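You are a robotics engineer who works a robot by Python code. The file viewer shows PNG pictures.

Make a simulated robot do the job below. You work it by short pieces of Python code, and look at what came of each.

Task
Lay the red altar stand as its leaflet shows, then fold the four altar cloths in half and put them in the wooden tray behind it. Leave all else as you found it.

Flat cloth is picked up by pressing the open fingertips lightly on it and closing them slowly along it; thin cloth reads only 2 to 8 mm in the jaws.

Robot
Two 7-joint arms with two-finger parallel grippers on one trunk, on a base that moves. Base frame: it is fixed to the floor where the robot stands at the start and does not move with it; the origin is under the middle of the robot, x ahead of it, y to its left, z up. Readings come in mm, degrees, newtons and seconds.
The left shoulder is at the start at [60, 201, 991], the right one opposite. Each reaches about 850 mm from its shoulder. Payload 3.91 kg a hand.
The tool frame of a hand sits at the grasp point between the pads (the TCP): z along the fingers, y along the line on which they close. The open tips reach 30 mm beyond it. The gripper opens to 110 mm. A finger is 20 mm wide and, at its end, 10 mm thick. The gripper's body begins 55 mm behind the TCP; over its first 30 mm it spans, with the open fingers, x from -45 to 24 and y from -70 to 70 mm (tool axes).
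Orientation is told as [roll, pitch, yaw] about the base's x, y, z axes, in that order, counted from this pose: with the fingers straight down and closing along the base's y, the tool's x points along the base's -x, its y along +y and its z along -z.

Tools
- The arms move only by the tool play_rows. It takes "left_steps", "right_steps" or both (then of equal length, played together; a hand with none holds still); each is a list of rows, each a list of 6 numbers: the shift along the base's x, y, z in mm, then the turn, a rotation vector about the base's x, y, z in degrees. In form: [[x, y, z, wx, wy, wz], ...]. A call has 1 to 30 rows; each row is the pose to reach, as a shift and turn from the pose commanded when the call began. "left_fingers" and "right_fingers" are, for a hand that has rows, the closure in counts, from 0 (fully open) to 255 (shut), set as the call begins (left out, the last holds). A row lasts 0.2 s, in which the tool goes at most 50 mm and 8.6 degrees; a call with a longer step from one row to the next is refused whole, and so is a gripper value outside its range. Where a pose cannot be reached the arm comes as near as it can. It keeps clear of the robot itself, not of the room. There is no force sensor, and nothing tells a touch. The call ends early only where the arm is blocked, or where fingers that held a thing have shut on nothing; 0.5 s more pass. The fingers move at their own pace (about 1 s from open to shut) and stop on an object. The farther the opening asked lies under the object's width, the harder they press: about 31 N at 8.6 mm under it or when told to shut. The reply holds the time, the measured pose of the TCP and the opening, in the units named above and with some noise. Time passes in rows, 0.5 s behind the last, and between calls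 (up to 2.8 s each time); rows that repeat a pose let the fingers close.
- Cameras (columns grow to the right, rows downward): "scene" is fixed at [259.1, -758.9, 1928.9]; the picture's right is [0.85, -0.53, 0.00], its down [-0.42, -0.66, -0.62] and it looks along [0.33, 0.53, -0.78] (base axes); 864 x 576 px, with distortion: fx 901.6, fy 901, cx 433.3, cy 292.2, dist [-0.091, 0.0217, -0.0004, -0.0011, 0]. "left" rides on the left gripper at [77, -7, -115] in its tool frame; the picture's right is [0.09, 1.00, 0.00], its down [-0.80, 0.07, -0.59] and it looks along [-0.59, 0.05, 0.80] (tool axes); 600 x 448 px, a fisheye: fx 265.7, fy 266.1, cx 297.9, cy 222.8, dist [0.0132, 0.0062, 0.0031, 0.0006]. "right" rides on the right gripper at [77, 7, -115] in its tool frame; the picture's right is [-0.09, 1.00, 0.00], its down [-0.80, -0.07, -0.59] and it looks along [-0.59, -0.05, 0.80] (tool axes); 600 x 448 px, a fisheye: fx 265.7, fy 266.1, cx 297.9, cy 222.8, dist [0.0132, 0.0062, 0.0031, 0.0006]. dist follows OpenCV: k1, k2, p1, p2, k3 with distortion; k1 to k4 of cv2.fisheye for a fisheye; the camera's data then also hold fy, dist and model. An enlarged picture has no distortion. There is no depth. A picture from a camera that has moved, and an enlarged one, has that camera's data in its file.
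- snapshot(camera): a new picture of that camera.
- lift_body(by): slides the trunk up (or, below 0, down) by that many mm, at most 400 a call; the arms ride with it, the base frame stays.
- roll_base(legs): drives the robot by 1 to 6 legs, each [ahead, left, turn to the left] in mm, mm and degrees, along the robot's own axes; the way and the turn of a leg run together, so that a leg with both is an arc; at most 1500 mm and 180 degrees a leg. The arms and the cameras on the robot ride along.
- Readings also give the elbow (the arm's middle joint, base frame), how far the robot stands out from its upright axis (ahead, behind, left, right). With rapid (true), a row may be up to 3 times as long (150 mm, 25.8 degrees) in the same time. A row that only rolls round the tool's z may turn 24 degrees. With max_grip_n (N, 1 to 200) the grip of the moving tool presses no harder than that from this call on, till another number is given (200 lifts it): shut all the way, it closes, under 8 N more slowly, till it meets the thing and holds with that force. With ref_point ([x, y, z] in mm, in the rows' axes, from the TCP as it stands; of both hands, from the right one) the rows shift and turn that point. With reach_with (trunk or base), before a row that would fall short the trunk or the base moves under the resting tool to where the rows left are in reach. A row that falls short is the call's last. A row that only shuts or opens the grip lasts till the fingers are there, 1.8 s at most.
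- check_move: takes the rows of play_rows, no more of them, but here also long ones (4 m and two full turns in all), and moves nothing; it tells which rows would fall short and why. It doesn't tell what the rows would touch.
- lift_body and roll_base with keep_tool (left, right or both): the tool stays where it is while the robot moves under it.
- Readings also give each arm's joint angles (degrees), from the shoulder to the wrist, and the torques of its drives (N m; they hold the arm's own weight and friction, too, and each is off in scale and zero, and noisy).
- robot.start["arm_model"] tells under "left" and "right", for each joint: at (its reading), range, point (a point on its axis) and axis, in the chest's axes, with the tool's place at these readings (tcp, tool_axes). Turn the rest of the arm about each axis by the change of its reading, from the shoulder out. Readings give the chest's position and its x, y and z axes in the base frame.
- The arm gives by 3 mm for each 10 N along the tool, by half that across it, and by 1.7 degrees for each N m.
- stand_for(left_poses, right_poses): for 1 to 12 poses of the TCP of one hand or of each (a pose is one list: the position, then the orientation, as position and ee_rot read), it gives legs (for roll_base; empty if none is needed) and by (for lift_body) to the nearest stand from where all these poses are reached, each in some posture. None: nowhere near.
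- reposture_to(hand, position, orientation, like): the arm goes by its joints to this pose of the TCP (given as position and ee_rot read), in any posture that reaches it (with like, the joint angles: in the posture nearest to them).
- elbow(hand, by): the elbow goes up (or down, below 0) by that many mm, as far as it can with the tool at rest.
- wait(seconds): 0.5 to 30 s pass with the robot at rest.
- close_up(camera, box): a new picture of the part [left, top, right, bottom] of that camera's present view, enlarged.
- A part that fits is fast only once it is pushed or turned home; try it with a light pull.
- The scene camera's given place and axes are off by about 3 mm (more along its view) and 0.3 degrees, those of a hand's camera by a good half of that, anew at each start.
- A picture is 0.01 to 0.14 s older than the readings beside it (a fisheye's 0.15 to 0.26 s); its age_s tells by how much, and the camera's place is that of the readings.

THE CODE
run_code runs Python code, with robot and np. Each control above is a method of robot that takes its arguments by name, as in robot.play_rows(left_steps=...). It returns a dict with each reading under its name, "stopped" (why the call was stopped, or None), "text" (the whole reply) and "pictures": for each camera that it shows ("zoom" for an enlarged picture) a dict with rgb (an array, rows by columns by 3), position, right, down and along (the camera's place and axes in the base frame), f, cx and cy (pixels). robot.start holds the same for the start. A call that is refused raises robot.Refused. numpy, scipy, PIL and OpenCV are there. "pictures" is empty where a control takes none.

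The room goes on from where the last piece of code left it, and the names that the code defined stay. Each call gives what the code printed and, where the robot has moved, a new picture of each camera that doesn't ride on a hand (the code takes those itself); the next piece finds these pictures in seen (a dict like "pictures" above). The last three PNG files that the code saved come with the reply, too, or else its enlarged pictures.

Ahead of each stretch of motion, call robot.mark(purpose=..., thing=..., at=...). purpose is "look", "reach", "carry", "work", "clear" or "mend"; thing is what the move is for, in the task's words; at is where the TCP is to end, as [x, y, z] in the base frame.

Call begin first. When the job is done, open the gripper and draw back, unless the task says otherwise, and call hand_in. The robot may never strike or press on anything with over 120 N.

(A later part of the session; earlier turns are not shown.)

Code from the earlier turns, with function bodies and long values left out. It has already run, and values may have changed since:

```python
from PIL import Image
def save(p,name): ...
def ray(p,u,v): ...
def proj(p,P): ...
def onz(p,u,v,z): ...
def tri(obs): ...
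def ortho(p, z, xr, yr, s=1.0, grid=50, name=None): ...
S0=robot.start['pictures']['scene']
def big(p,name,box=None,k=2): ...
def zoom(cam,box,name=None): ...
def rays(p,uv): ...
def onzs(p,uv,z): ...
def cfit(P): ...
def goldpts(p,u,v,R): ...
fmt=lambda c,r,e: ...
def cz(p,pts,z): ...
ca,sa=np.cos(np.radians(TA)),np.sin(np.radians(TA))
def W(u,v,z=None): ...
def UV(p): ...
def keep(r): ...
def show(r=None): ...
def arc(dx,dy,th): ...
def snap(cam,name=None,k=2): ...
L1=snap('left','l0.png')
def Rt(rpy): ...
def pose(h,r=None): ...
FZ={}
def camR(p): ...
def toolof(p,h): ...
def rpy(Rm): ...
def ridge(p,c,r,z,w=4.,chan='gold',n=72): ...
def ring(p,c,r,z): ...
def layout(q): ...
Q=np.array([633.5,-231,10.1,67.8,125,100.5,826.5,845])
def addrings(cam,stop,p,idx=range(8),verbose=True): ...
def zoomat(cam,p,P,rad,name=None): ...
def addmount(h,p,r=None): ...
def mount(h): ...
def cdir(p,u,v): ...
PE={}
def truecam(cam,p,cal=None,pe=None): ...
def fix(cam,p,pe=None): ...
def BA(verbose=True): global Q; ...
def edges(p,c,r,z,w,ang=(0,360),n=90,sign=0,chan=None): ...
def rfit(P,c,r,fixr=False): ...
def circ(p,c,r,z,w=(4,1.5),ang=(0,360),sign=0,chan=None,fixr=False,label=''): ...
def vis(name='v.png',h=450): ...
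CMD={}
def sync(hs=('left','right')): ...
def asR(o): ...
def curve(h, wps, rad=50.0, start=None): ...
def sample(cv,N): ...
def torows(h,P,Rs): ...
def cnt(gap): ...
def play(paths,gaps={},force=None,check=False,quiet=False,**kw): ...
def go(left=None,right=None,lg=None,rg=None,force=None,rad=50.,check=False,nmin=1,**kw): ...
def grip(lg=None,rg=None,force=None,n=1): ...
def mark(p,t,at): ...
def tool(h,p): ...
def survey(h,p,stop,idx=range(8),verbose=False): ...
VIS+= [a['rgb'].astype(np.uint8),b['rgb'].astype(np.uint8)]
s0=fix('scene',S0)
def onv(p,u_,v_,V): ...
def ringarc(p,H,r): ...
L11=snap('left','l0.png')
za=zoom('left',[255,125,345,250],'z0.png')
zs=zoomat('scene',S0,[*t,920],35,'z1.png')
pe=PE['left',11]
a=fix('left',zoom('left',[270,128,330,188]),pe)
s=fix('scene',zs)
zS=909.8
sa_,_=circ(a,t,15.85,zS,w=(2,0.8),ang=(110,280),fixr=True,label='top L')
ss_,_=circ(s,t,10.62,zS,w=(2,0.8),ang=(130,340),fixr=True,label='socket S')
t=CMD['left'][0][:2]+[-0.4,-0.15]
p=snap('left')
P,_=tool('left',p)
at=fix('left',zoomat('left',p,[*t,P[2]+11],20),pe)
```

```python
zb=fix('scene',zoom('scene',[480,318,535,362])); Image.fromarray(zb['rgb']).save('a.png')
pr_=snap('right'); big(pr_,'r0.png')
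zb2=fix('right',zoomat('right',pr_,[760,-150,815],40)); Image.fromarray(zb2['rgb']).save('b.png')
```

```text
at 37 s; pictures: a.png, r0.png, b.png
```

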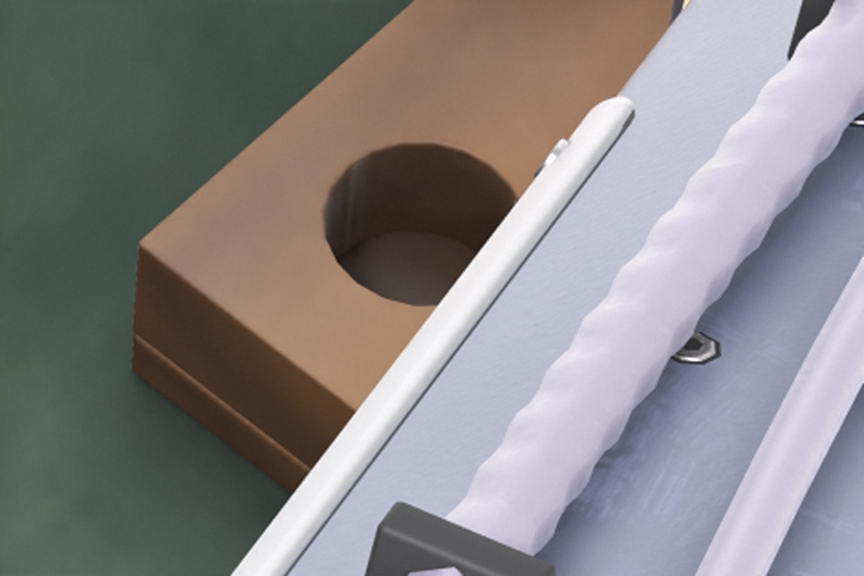

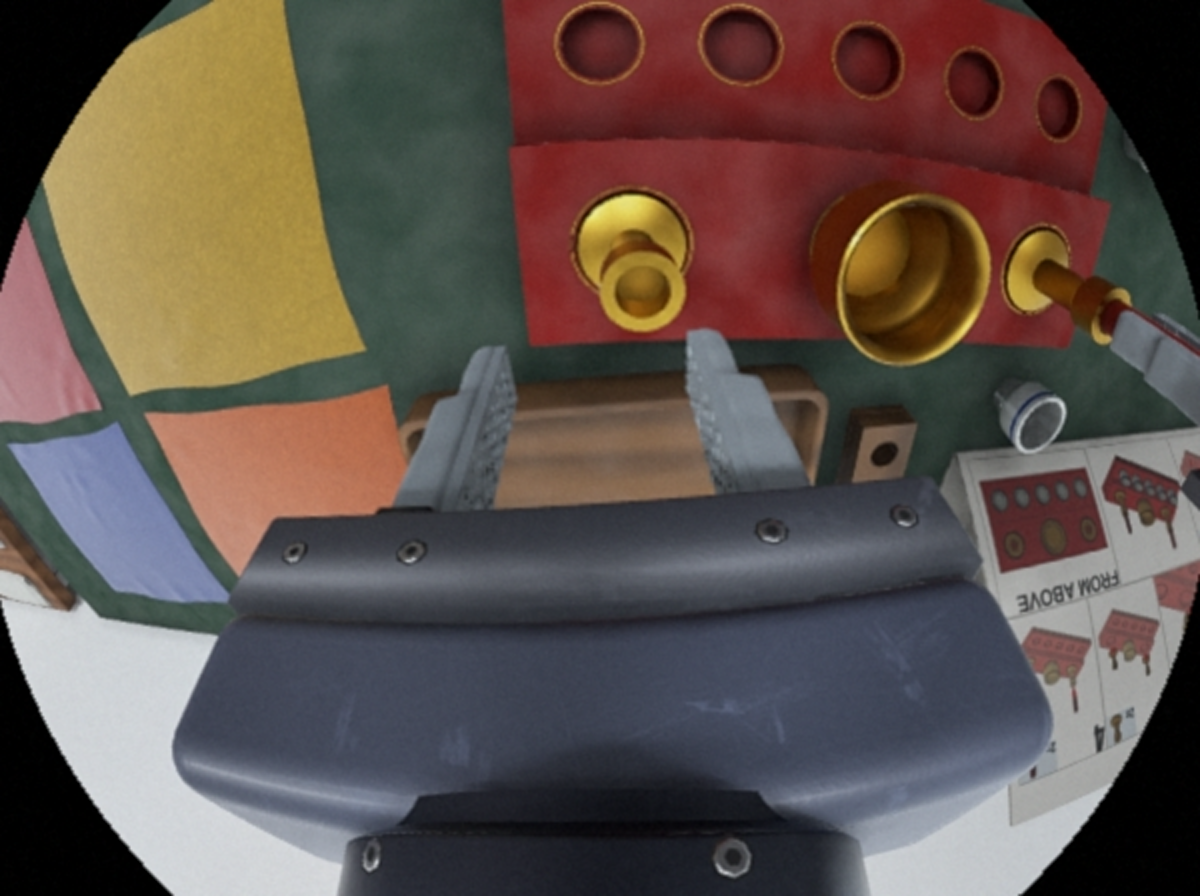

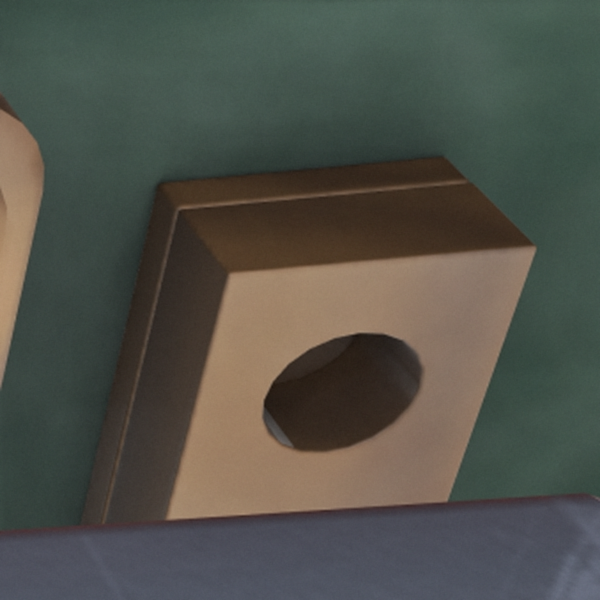

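```python
pl=snap('left')
CUPS={}
for nm,g in dict(A=(481,-6),B=(396,111),C=(386,226),D=(524,190),E=(710,-33)).items():
    uv=dict(A=(294,344),B=(207,315),C=(176,268),D=(264,247),E=(433,291))[nm]
    g=onz(s0,*uv,846)[:2]
    zs=fix('scene',zoomat('scene',S0,[*g,846],38))
    c,r_=circ(zs,g,22,846,w=(4,1),sign=1,label=nm+' S'); CUPS[nm]=c
    if nm in 'AD':
        zl=fix('left',zoomat('left',pl,[*c,846],34),pe)
        for z in (844,846): circ(zl,c,22,z,w=(3,1),sign=1,label=nm+' L')
        VIS.pop()
vis(h=330)
```

```text
A S z 846 c [484.6   -9.45] r 21.82 n 90
A L z 844 c [485.01  -7.16] r 22.0 n 89
A L z 846 c [485.44  -8.27] r 21.8 n 89
B S z 846 c [395.11 107.83] r 21.83 n 90
C S z 846 c [391.34 218.97] r 21.81 n 90
D S z 846 c [527.35 185.45] r 21.81 n 82
D L z 844 c [527.96 189.09] r 21.96 n 90
D L z 846 c [528.01 186.24] r 21.77 n 90
E S z 846 c [709.85 -34.45] r 21.85 n 52
at 37 s; pictures: v.png
```

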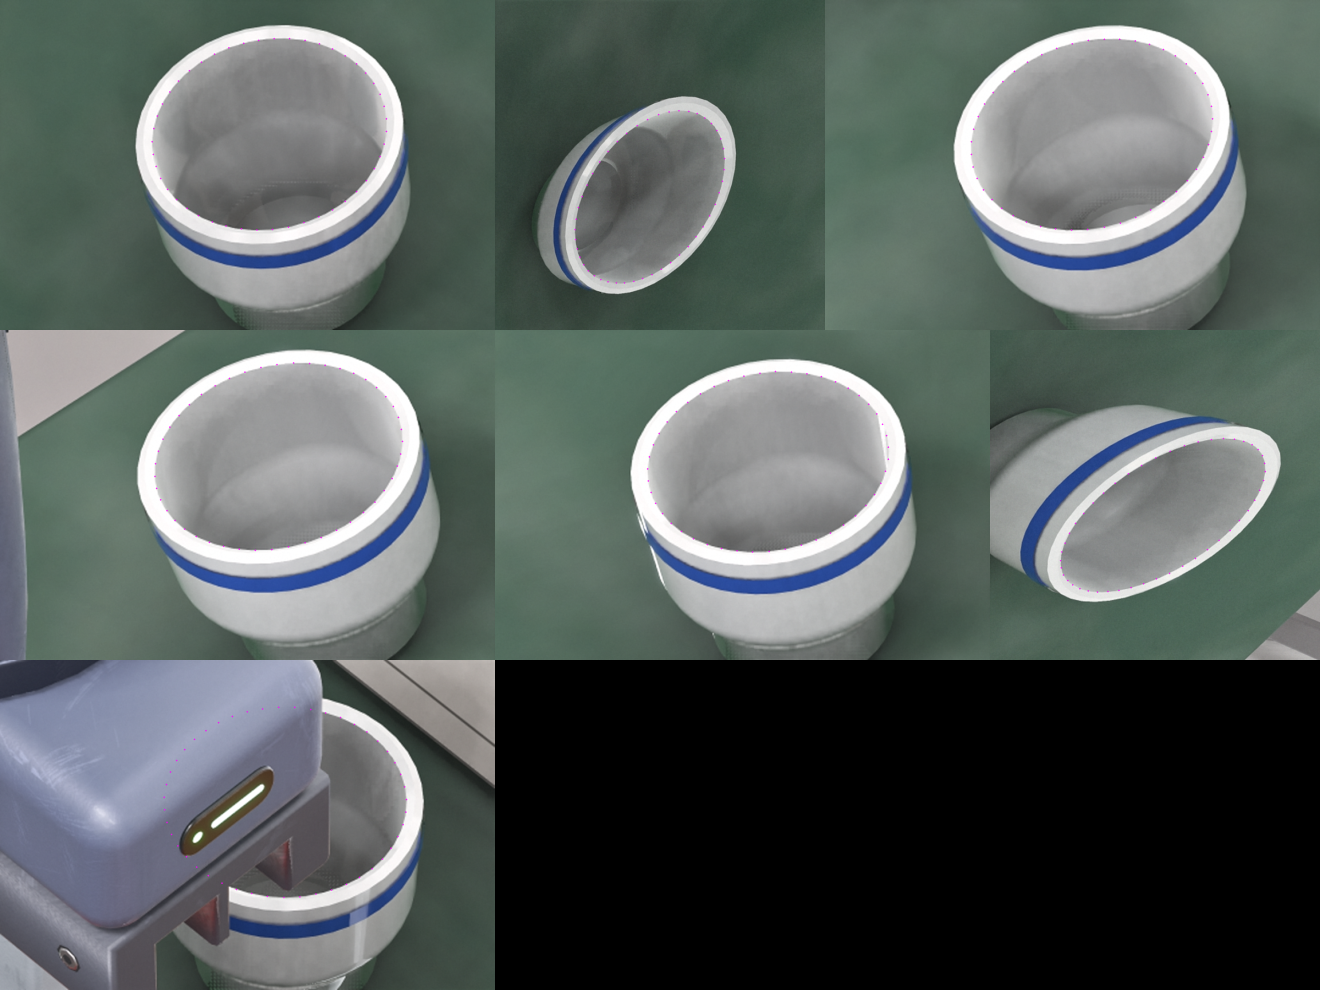

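```python
c0=CMD['left'][0]
mark('clear','left candle',[c0[0],c0[1],956]); go(left=[([c0[0],c0[1],956],None,3)],lg=45,nmin=2)
A=CUPS['A']+[0.6,0.8]; C2=np.array([834.3,-133.2])
lw=[([c0[0],c0[1],1045],13),([*(A+[25,-15]),1010],13),([*A,915],13),([*A,856],13,22)]
rw=[([*(C2+[-5,-10]),975],13),([*C2,935],13),([*C2,872],13,22)]
go(left=lw,right=rw,check=True,rad=35)
mark('reach','right candle',[*C2,872]); go(left=lw,right=rw,lg=72,rg=45,rad=35)
L12=snap('left','l0.png'); addmount('left',L12); R12=snap('right','r0.png'); addmount('right',R12)
zc=fix('right',zoomat('right',R12,[*C2,883],22)); circ(zc,C2,9.85,882.5,label='candle')
zu=fix('left',zoomat('left',L12,[*A,846],34)); circ(zu,A,21.8,845,sign=1,label='cup'); vis()
```

```text
left rows 2 at [606.6, -108.9, 956.9] [-0.1, 0.2, 13.0] err [-0.3 -0.5  0.9] gap 44.9 tq [-4.45, -11.01, 1.94, -4.77, -0.01, -0.16, -0.04] t 38.1
every row is in reach
left rows 12 at [485.5, -8.8, 856.3] [-0.1, 0.3, 13.0] err [ 0.3 -0.1  0.3] gap 72.1 tq [-3.42, -6.82, 1.64, -3.12, -0.01, -0.1, -0.06] t 41.7
right rows 12 at [833.9, -132.7, 872.4] [-0.1, 0.2, 12.7] err [-0.4  0.5  0.4] gap 45.2 tq [-6.52, -19.91, 1.17, -6.25, 0.1, -0.1, -0.18] t 41.7
candle z 882.5 c [ 836.14 -132.77] r 9.95 n 86
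cup z 845 c [485.    -8.19] r 21.7 n 82
at 42 s; pictures: scene, l0.png, r0.png, v.png
```

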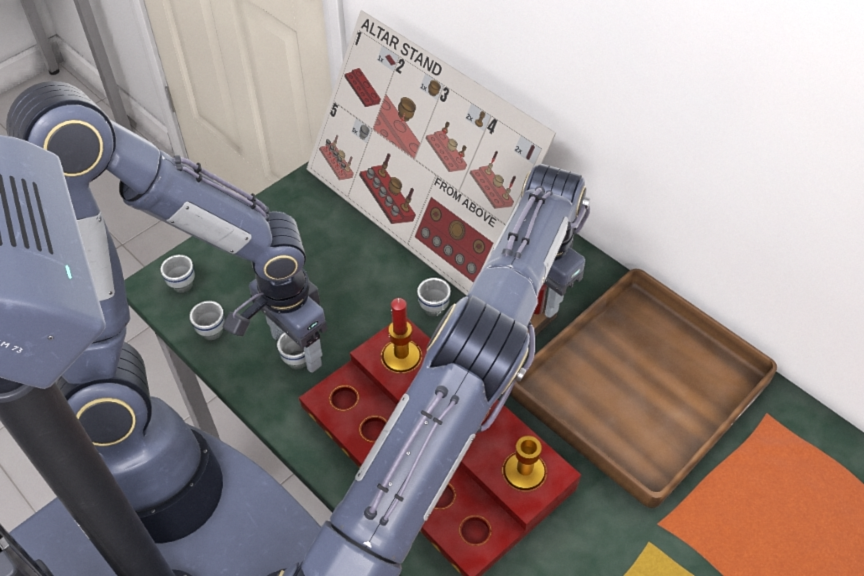

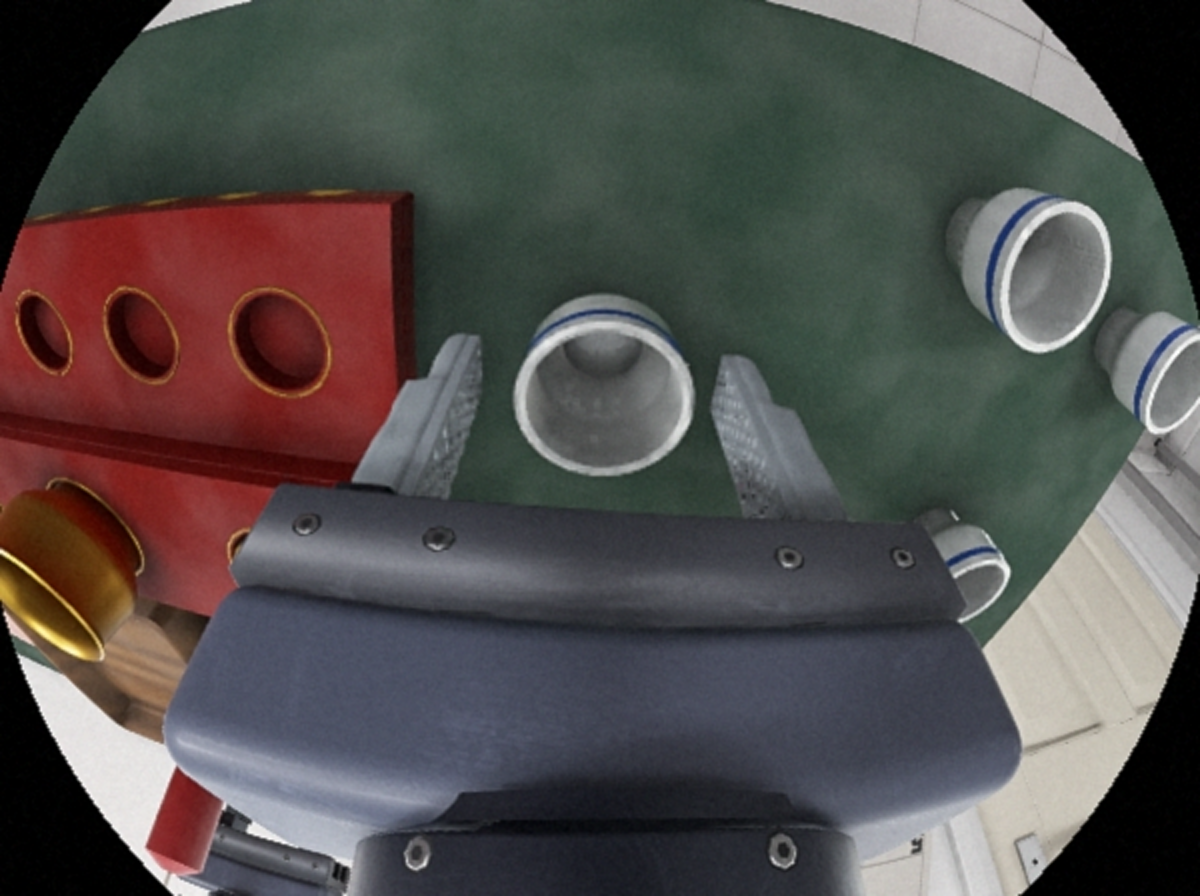

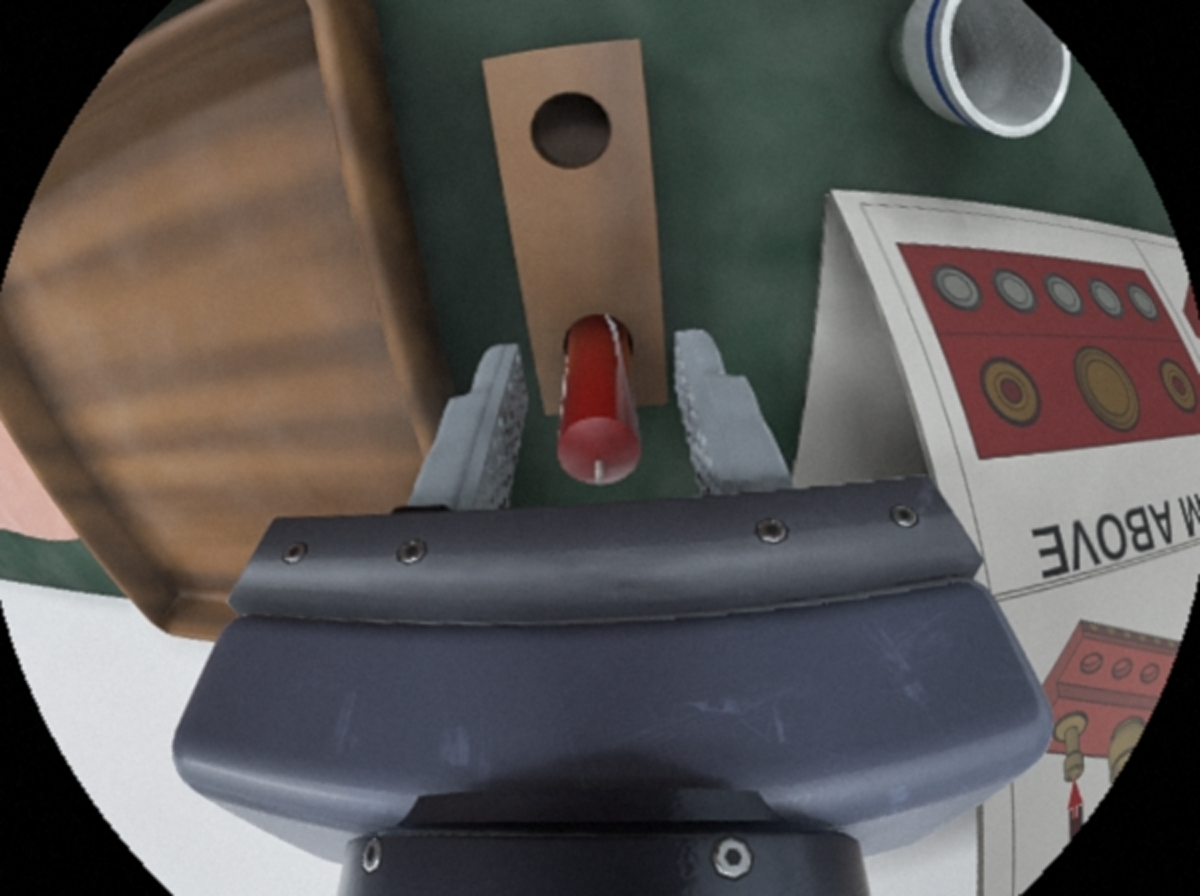

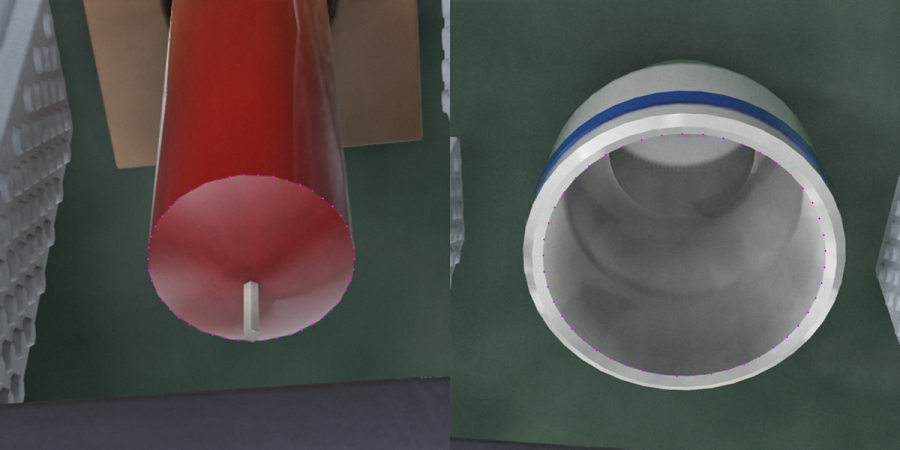

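```python
grip(rg=0,force=25)
c0=CMD['right'][0]; t=np.array([651.5,-355.6])
mark('carry','right candle',[*t,957])
go(right=[([c0[0],c0[1],925],13,22),([790,-190,1000],13),([*t,1000],13),([*t,983],13,12)],rad=25)
R13=snap('right','r0.png'); addmount('right',R13)
survey('right',R13,13,[3,4,5,6,7]); BA(False); pe=PE['right',13]; print(pe.round(2),Q.round(2))
P,Rm=tool('right',R13); print('tool',(P+pe[:3]).round(2))
a=fix('right',zoomat('right',R13,[*t,914],21),pe); s=fix('scene',zoomat('scene',S0,[*t,920],35)); at=fix('right',zoomat('right',R13,[*t,995],16),pe)
sa_,_=circ(a,t+[1,1],15.85,zS,w=(2.5,0.8),ang=(110,280),fixr=True,label='top R'); circ(a,sa_,10.62,zS,w=(2,0.8),ang=(135,255),fixr=True,label='socket R')
zt=P[2]+pe[2]+11.1
circ(a,t+[1,1],9.9,zt-71.5,w=(2.5,0.8),ang=(130,260),fixr=True,label='end R'); circ(at,t+[1,1],9.85,zt,w=(2,0.8),label='candle top'); VIS.append(s['rgb'].astype(np.uint8)); vis()
```

```text
right rows 1 at [834.6, -133.6, 872.8] [0.1, 0.2, 12.7] err [ 0.3 -0.4  0.8] gap 19.0 tq [-7.16, -20.08, 1.29, -6.59, 0.12, 0.02, -0.11] t 43.3
right rows 13 at [651.4, -356.0, 983.6] [0.1, 0.2, 12.7] err [-0.1 -0.4  0.6] gap 19.0 tq [-3.88, -8.2, 2.23, -6.13, 0.11, 0.05, -0.1] t 46.7
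rings [3, 4, 5, 6, 7]
[ 0.05  0.6  -0.99 -0.01 -0.03 -0.01] [ 629.98 -231.73   10.38   67.91  124.85   99.99  822.23  842.15]
tool [ 651.56 -355.44  982.59]
top R z 909.8 c [ 652.29 -354.62] r 15.85 n 88
socket R z 909.8 c [ 652.23 -354.65] r 10.62 n 87
end R z 922.2 c [ 652.36 -355.17] r 9.9 n 86
candle top z 993.7 c [ 653.05 -355.44] r 9.9 n 79
at 47 s; pictures: scene, r0.png, v.png
```

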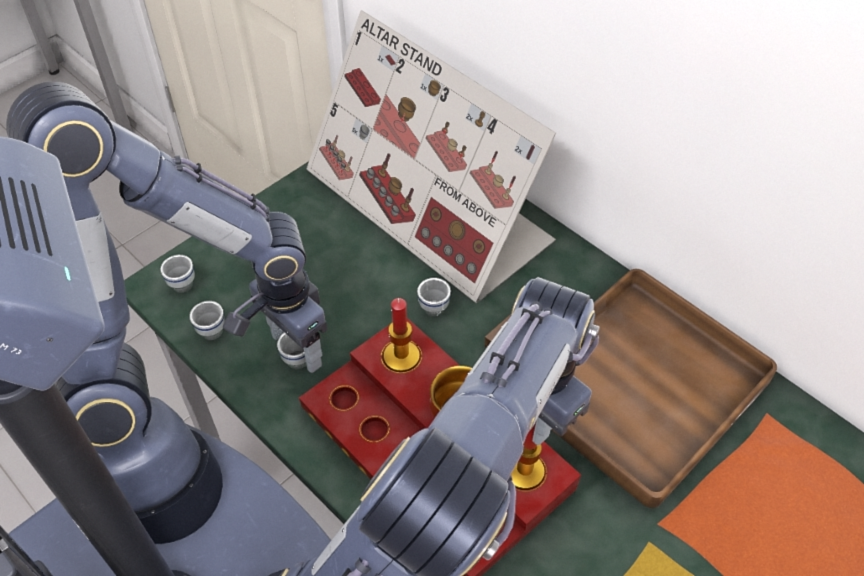

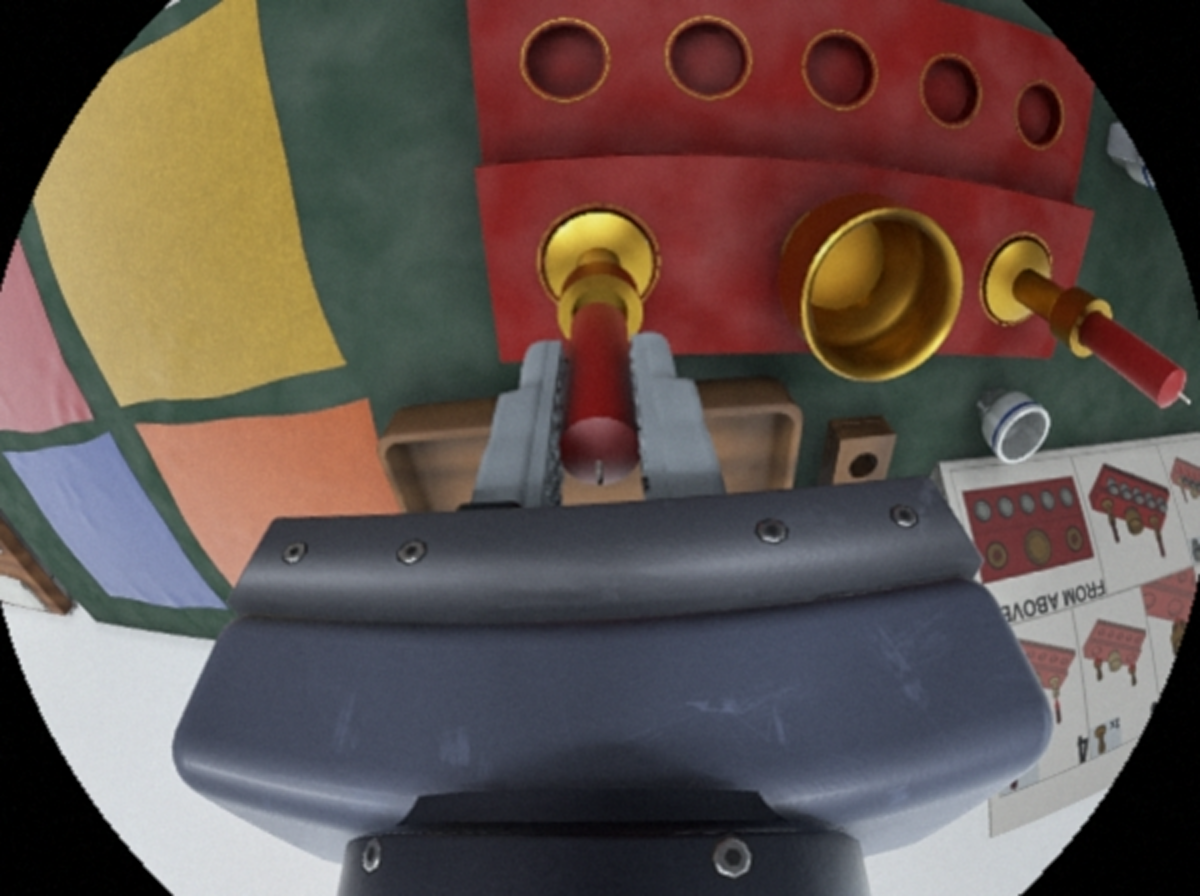

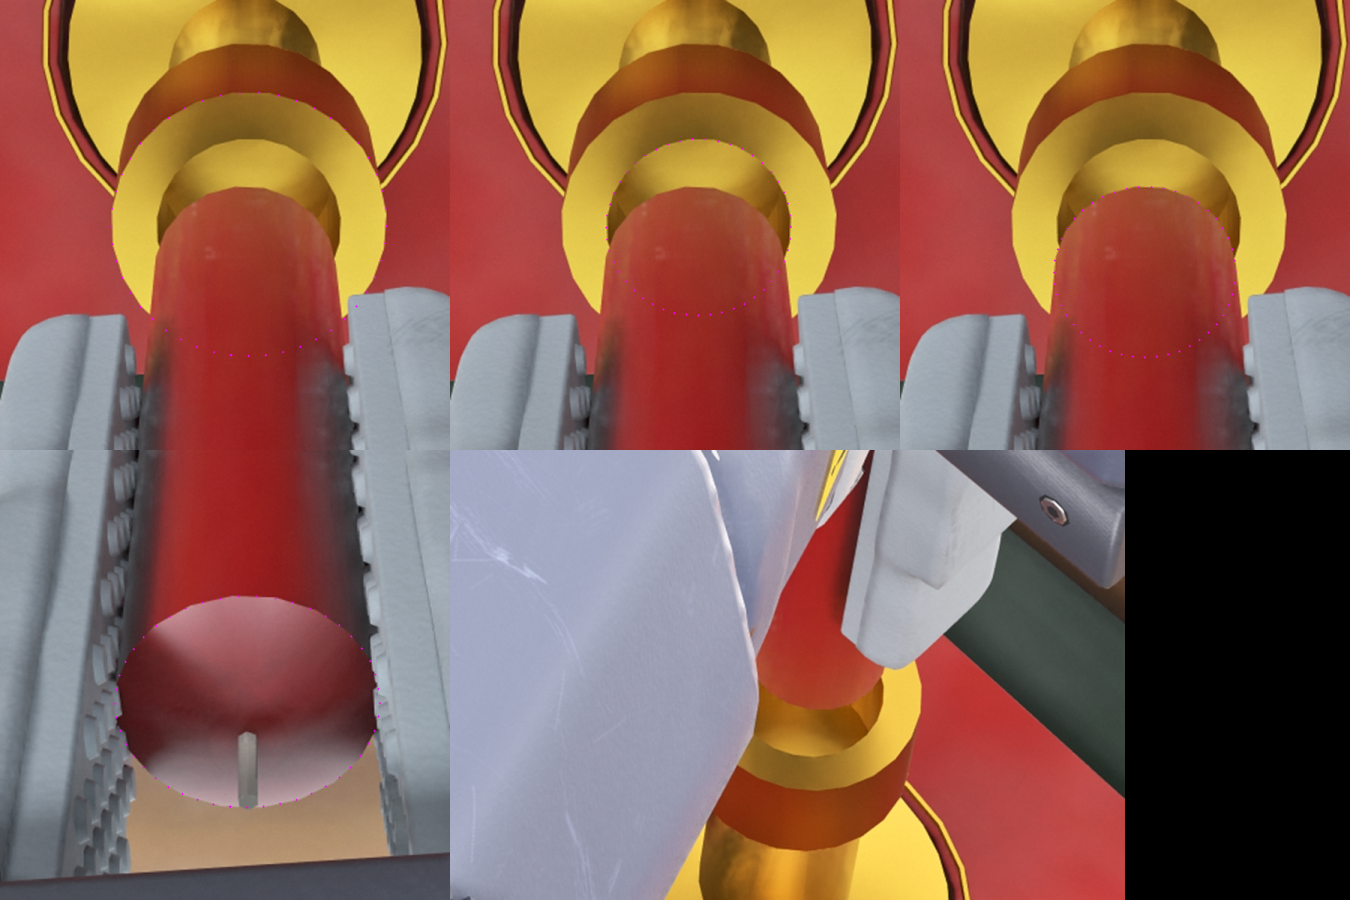

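```python
t=CMD['right'][0][:2]+[-0.25,0.35]
mark('work','right candle',[*t,953]); go(right=[([*t,977],None,7),([*t,953],None,6)],rad=2)
p=snap('right'); P,_=tool('right',p); print(P.round(2))
at=fix('right',zoomat('right',p,[*t,P[2]+11],18),pe); circ(at,t+[1,0.5],9.85,P[2]+pe[2]+11.1,w=(2,0.8),label='candle top'); VIS.clear()
zoomat('right',p,[*t,900],45,'z1.png');
```

```text
right rows 5 at [650.6, -355.0, 955.7] [0.1, 0.1, 12.8] err [-0.6  0.2  2.7] gap 19.0 tq [-3.77, -7.56, 1.53, -3.75, 0.21, 0.06, -0.06] t 48.0
[ 650.68 -354.97  955.66]
candle top z 965.8 c [ 652.21 -354.37] r 9.92 n 79
at 48 s; pictures: scene, z1.png
```

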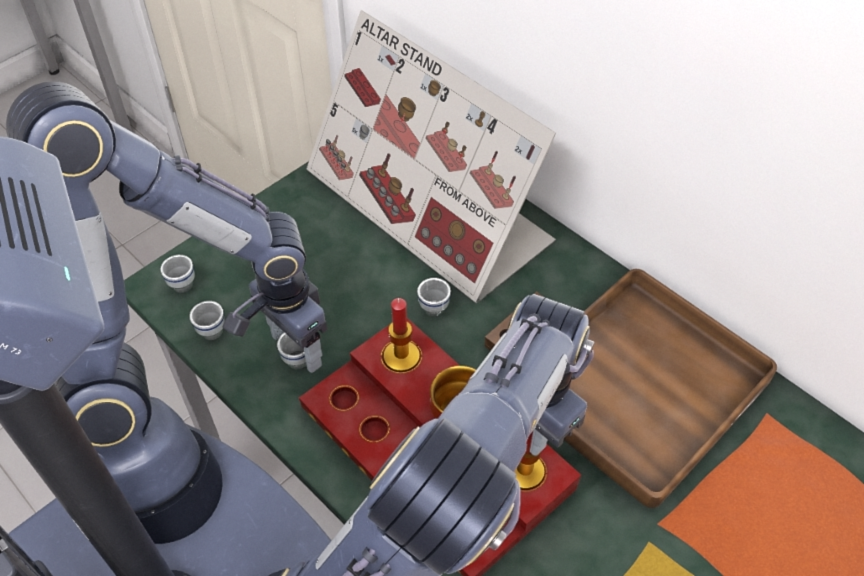

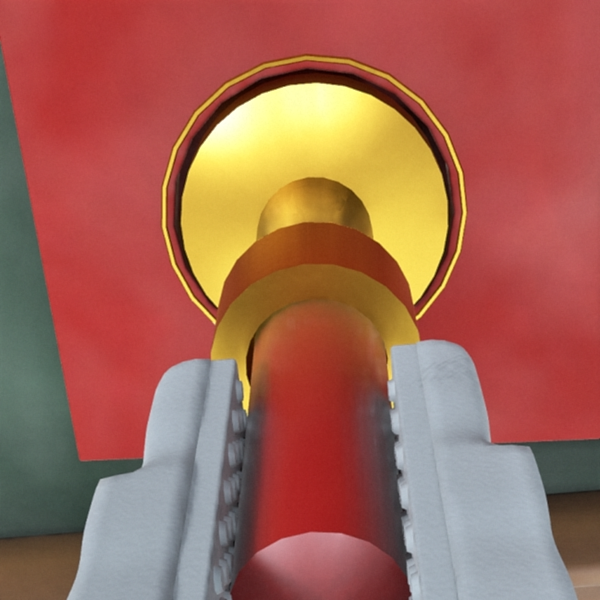

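```python
c0=CMD['right'][0]; park=W(600,-770,1050)
mark('clear','right candle',park); go(right=[([c0[0],c0[1],955.5],None,3)],rg=45,nmin=2)
go(right=[([c0[0],c0[1],1050],13),(park,13)],rad=40)
SN=[13]
def cup_to(i,via=None):
    global PCUP
    c0=CMD['left'][0]; p=snap('left'); P,Rm=tool('left',p)
    zu=fix('left',zoomat('left',p,[*P[:2],846],34)); c,r_=circ(zu,P[:2],21.8,844.6,w=(5,1),sign=1,label='cup on table'); VIS.clear()
    du=(c-P[:2])@np.array([ca,sa]); PCUP=P
    grip(lg=0,force=12)
    H=layout(Q)[i]; t=H[:2]-du*np.array([ca,sa])+[0,-0.5]
    mark('carry','cup',[*t,870])
    go(left=[([c0[0],c0[1],915],13)]+[(v,13) for v in (via or [])]+[([*t,910],13),([*t,888],13,14)],rad=30)
def cup_look(i,idx):
    global pe
    SN[0]+=1; n=SN[0]; p=snap('left'); addmount('left',p); survey('left',p,n,idx); BA(False); pe=PE.get(('left',n),np.zeros(6)); P,Rm=tool('left',p); H=layout(Q)[i]
    zr=844.6+P[2]-PCUP[2]+pe[2]
    zu=fix('left',zoomat('left',p,[*H[:2],zr-18],40),pe)
    c,r_=circ(zu,H[:2],21.8,zr,w=(3,1),sign=1,label='cup rim')
    hc,k=ringarc(zu,H,20.33); print('pe',pe.round(2),'hole',H.round(2),'arc',hc.round(2),k,'tool',P.round(2),rpy(Rm).round(2))
    return p,P,c,H,hc,zr
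cup_to(7); p,P,c,H,hc,zr=cup_look(7,[4,5,6]); big(p,'l0.png'); vis(h=600)
```

```text
right rows 2 at [651.1, -355.0, 956.0] [0.1, 0.1, 12.8] err [-0.1  0.2  0.5] gap 44.9 tq [-3.62, -8.6, 2.05, -5.61, 0.14, 0.04, -0.15] t 48.9
right rows 10 at [757.1, -616.1, 1050.1] [0.1, 0.0, 12.8] err [-0.7 -0.8  0.1] gap 44.9 tq [-4.79, -13.51, 1.14, -6.11, -0.02, -0.1, -0.1] t 51.4
cup on table z 844.6 c [484.74  -7.49] r 21.81 n 89
left rows 1 at [485.5, -9.8, 857.3] [0.2, 0.0, 12.9] err [ 0.3 -1.1  1.3] gap 48.6 tq [-2.77, -6.81, 1.37, -2.38, -0.02, -0.03, -0.07] t 53.3
left rows 13 at [556.8, -385.6, 888.3] [0.0, 0.1, 13.0] err [ 0.6 -1.8  0.3] gap 48.6 tq [-3.39, -15.73, 1.47, -4.99, 0.02, -0.06, -0.08] t 56.4
rings [4, 5, 6]
cup rim z 876.3 c [ 556.54 -385.04] r 22.0 n 67
pe [-0.23  0.34 -0.02  0.02  0.01 -0.01] hole [ 556.19 -383.42  822.17] arc [ 556.15 -383.56] 48 tool [ 556.78 -385.69  888.22] [-0.04  0.07 12.95]
at 56 s; pictures: scene, l0.png, v.png
```

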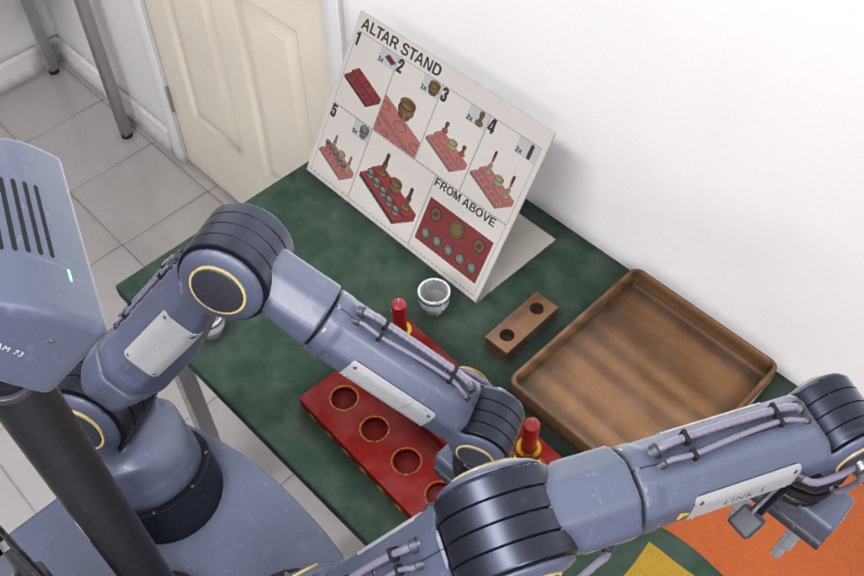

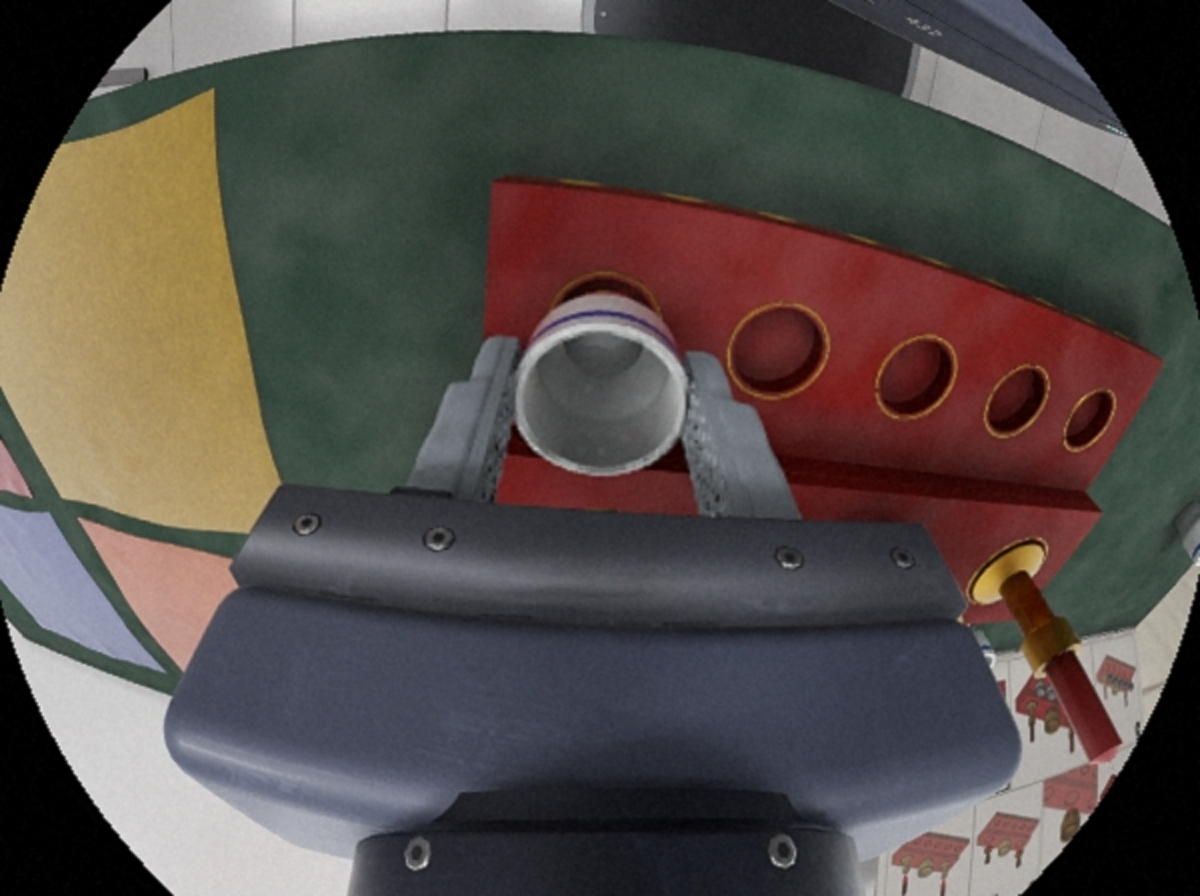

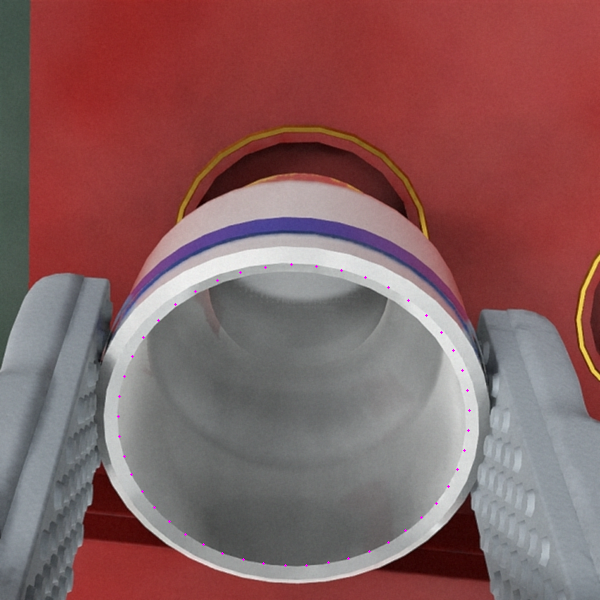

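```python
def cup_down():
    des=P[:2]+(hc+H[:2])/2-c; e=P-CMD['left'][0]; t=des-0.5*e[:2]
    mark('carry','cup',[*t,869]); go(left=[([*t,883],None,6),([*t,869],None,6)],rad=2)
    p=snap('left'); P2,_=tool('left',p); print('at',P2.round(2),'wanted',des.round(2),'rise over pick',round(P2[2]-PCUP[2],1))
    return p,P2
p,P2=cup_down(); zoomat('left',p,[*H[:2],845],45,'z0.png');
```

```text
left rows 4 at [556.1, -384.4, 871.2] [-0.1, 0.0, 12.9] err [-0.  -1.2  2.2] gap 48.6 tq [-2.76, -13.31, 1.35, -4.39, -0.02, -0.36, -0.11] t 57.7
at [ 556.05 -384.39  871.24] wanted [ 556.41 -384.14] rise over pick 14.7
at 58 s; pictures: scene, z0.png
```

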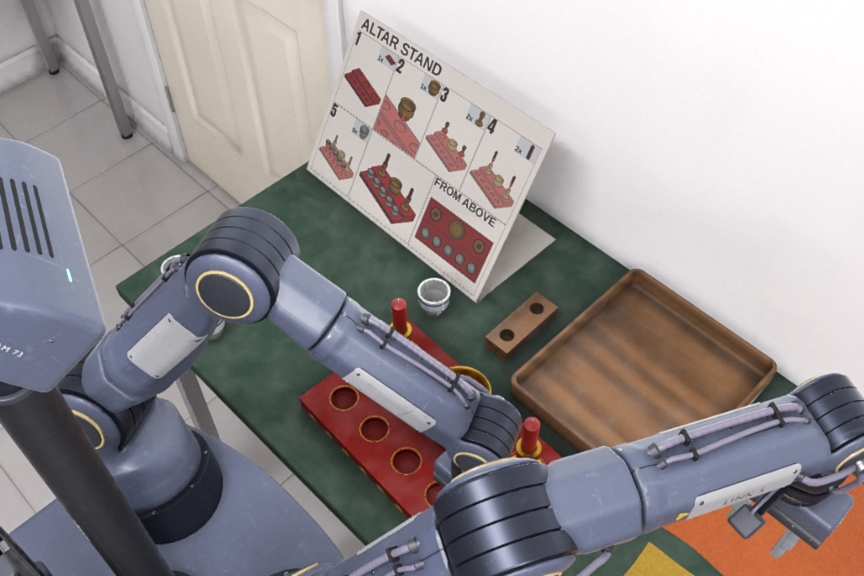

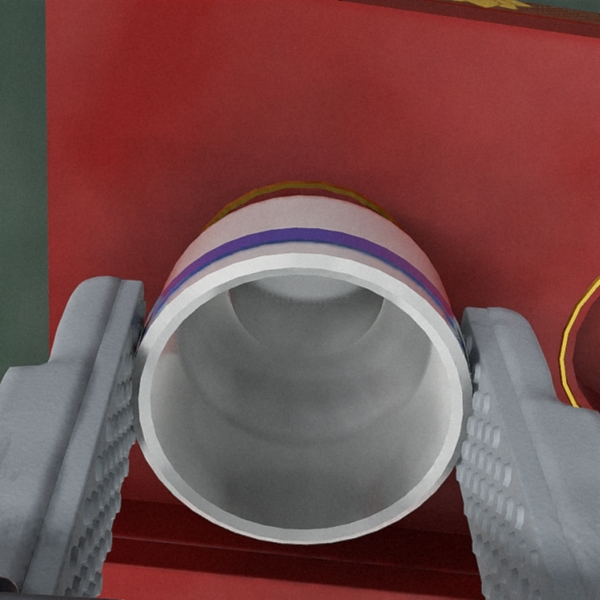

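```python
def release_cup():
    c0=CMD['left'][0]; mark('clear','cup',c0); grip(lg=58)
def cup_reach(nm,via=None,check=False):
    c0=CMD['left'][0]; g=CUPS[nm]+[0.4,1.2]
    w=[([c0[0],c0[1],925],13)]+[(v,13) for v in (via or [])]+[([*g,925],13),([*g,856],13,20)]
    if not check: mark('reach','cup',[*g,856])
    return go(left=w,rad=30,check=check)
cup_reach('B',check=True); cup_reach('C',check=True); cup_reach('D',check=True)
release_cup(); r=cup_reach('B')
assert not r['stopped']
cup_to(6); p,P,c,H,hc,zr=cup_look(6,[3,4,5]); big(p,'l0.png'); vis(h=600)
```

```text
every row is in reach
every row is in reach
every row is in reach
left rows 1 at [555.8, -384.1, 869.7] [0.0, 0.1, 12.9] err [-0.3 -0.9  0.7] gap 57.5 tq [-3.65, -16.14, 1.49, -4.45, 0.03, -0.18, -0.03] t 59.1
left rows 17 at [395.1, 108.6, 856.3] [0.0, 0.1, 13.0] err [-0.4 -0.4  0.3] gap 57.5 tq [-2.29, -2.95, 1.76, -2.8, -0.08, -0.17, -0.03] t 63.6
cup on table z 844.6 c [395.21 109.45] r 21.75 n 88
left rows 1 at [395.1, 108.5, 856.6] [0.0, 0.2, 13.0] err [-0.4 -0.5  0.6] gap 47.9 tq [-1.15, -2.71, 1.29, -3.19, -0.07, 0.0, -0.08] t 64.9
left rows 14 at [543.1, -318.1, 888.8] [0.1, 0.2, 13.0] err [-0.5 -0.9  0.8] gap 47.9 tq [-3.49, -13.81, 1.46, -4.77, 0.02, 0.0, -0.08] t 68.3
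rings [3, 4, 5]
cup rim z 876.7 c [ 543.25 -318.04] r 21.82 n 86
pe [-0.09  0.08 -0.34 -0.02  0.01 -0.01] hole [ 543.93 -316.62  822.24] arc [ 543.86 -316.9 ] 41 tool [ 543.16 -318.11  888.91] [ 0.09  0.23 13.03]
at 68 s; pictures: scene, l0.png, v.png
```

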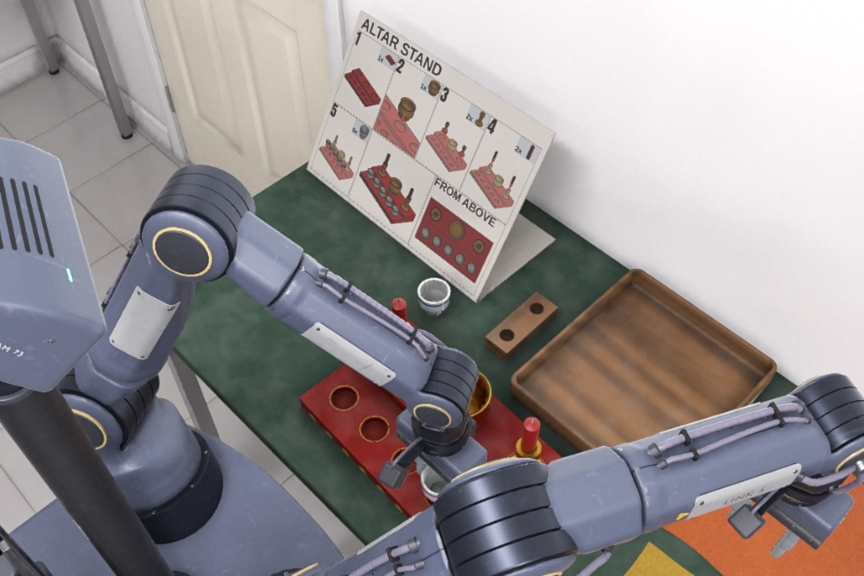

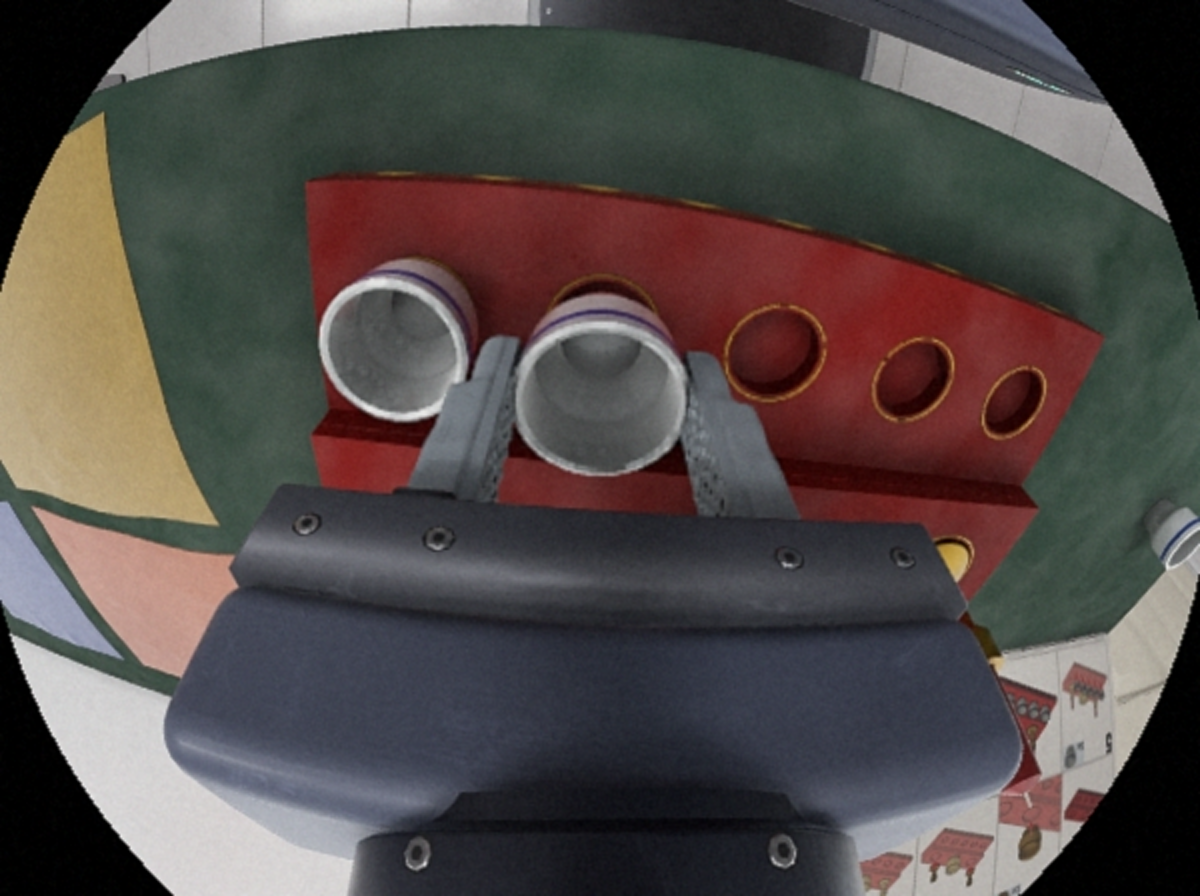

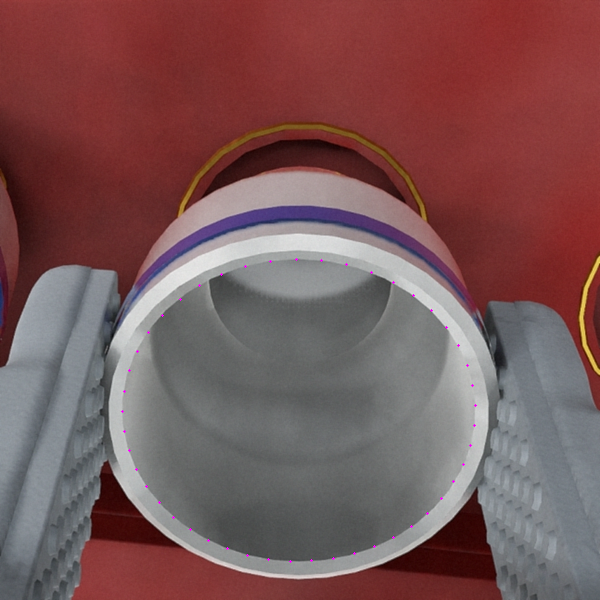

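```python
q=fix('left',FZ['left',0]); P1,R1m=tool('left',L1)
for nm,(u_,v_) in dict(step_outer=(63,298),step_inner=(150,289),tip_outer=(250,157),up=(0,378)).items():
    o,d=ray(q,u_,v_); o=R1m.T@(o-P1); d=R1m.T@d; X=o+d*(9-o[0])/d[0]; print(nm,round(-X[1]-55.1,1),round(X[2],1))
p,P2=cup_down()
```

```text
step_outer 14.8 2.5
step_inner 9.2 4.9
tip_outer 9.7 30.0
up 14.4 -9.3
left rows 4 at [543.7, -317.2, 870.5] [0.1, 0.3, 13.0] err [-0.3 -0.8  1.5] gap 47.9 tq [-2.84, -12.09, 1.47, -4.64, 0.02, -0.29, -0.12] t 69.4
at [ 543.62 -317.16  870.67] wanted [ 543.81 -316.83] rise over pick 14.2
at 69 s; pictures: scene
```

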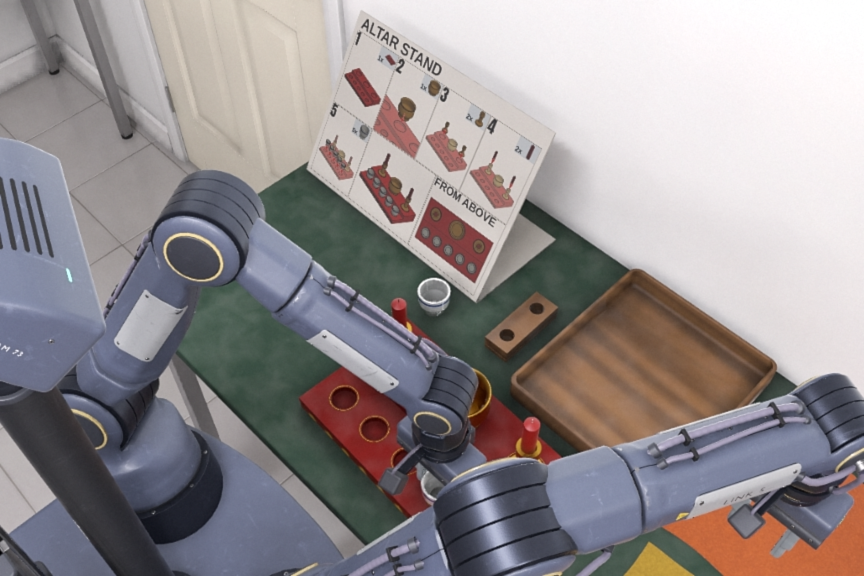

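```python
import inspect
def cup_to(i,via=None):
    global PCUP
    c0=CMD['left'][0]; p=snap('left'); P,Rm=tool('left',p)
    zu=fix('left',zoomat('left',p,[*P[:2],846],34)); c,r_=circ(zu,P[:2],21.8,844.6,w=(5,1),sign=1,label='cup on table'); VIS.clear()
    du=(c-P[:2])@np.array([ca,sa]); PCUP=P; assert np.linalg.norm(c-P[:2])<4
    grip(lg=0,force=12)
    H=layout(Q)[i]; t=H[:2]-du*np.array([ca,sa])+[0.3,0.4]
    mark('carry','cup',[*t,870])
    go(left=[([c0[0],c0[1],915],13)]+[(v,13) for v in (via or [])]+[([*t,912],13),([*t,888],13,14)],rad=30)
release_cup(); r=cup_reach('C')
assert not r['stopped']
cup_to(5); p,P,c,H,hc,zr=cup_look(5,[3,4]); big(p,'l0.png'); vis(h=600)
```

```text
left rows 1 at [543.8, -317.2, 868.7] [-0.2, 0.0, 13.0] err [-0.2 -0.8 -0.3] gap 58.1 tq [-3.81, -14.03, 1.35, -4.03, 0.0, -0.15, -0.05] t 70.2
left rows 18 at [391.6, 220.0, 856.2] [-0.1, 0.1, 13.0] err [-0.1 -0.2  0.2] gap 58.1 tq [-2.2, -6.58, 1.32, -3.33, 0.01, -0.15, -0.1] t 74.2
cup on table z 844.6 c [389.44 220.68] r 21.12 n 90
left rows 1 at [391.3, 219.6, 856.7] [-0.1, 0.3, 13.0] err [-0.4 -0.6  0.7] gap 48.3 tq [-2.62, -6.3, 0.96, -3.71, -0.04, 0.0, -0.1] t 75.2
left rows 15 at [533.1, -250.1, 888.5] [0.1, 0.1, 13.0] err [-0.7 -1.1  0.5] gap 47.9 tq [-3.42, -11.68, 1.28, -4.38, 0.02, -0.04, -0.11] t 78.7
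rings [3, 4]
cup rim z 876.8 c [ 533.26 -249.62] r 22.22 n 67
pe [ 0.02  0.17 -0.19 -0.01  0.    0.  ] hole [ 531.66 -249.82  822.26] arc [ 531.62 -250.09] 57 tool [ 533.11 -250.22  888.55] [ 0.06  0.11 13.02]
at 79 s; pictures: scene, l0.png, v.png
```

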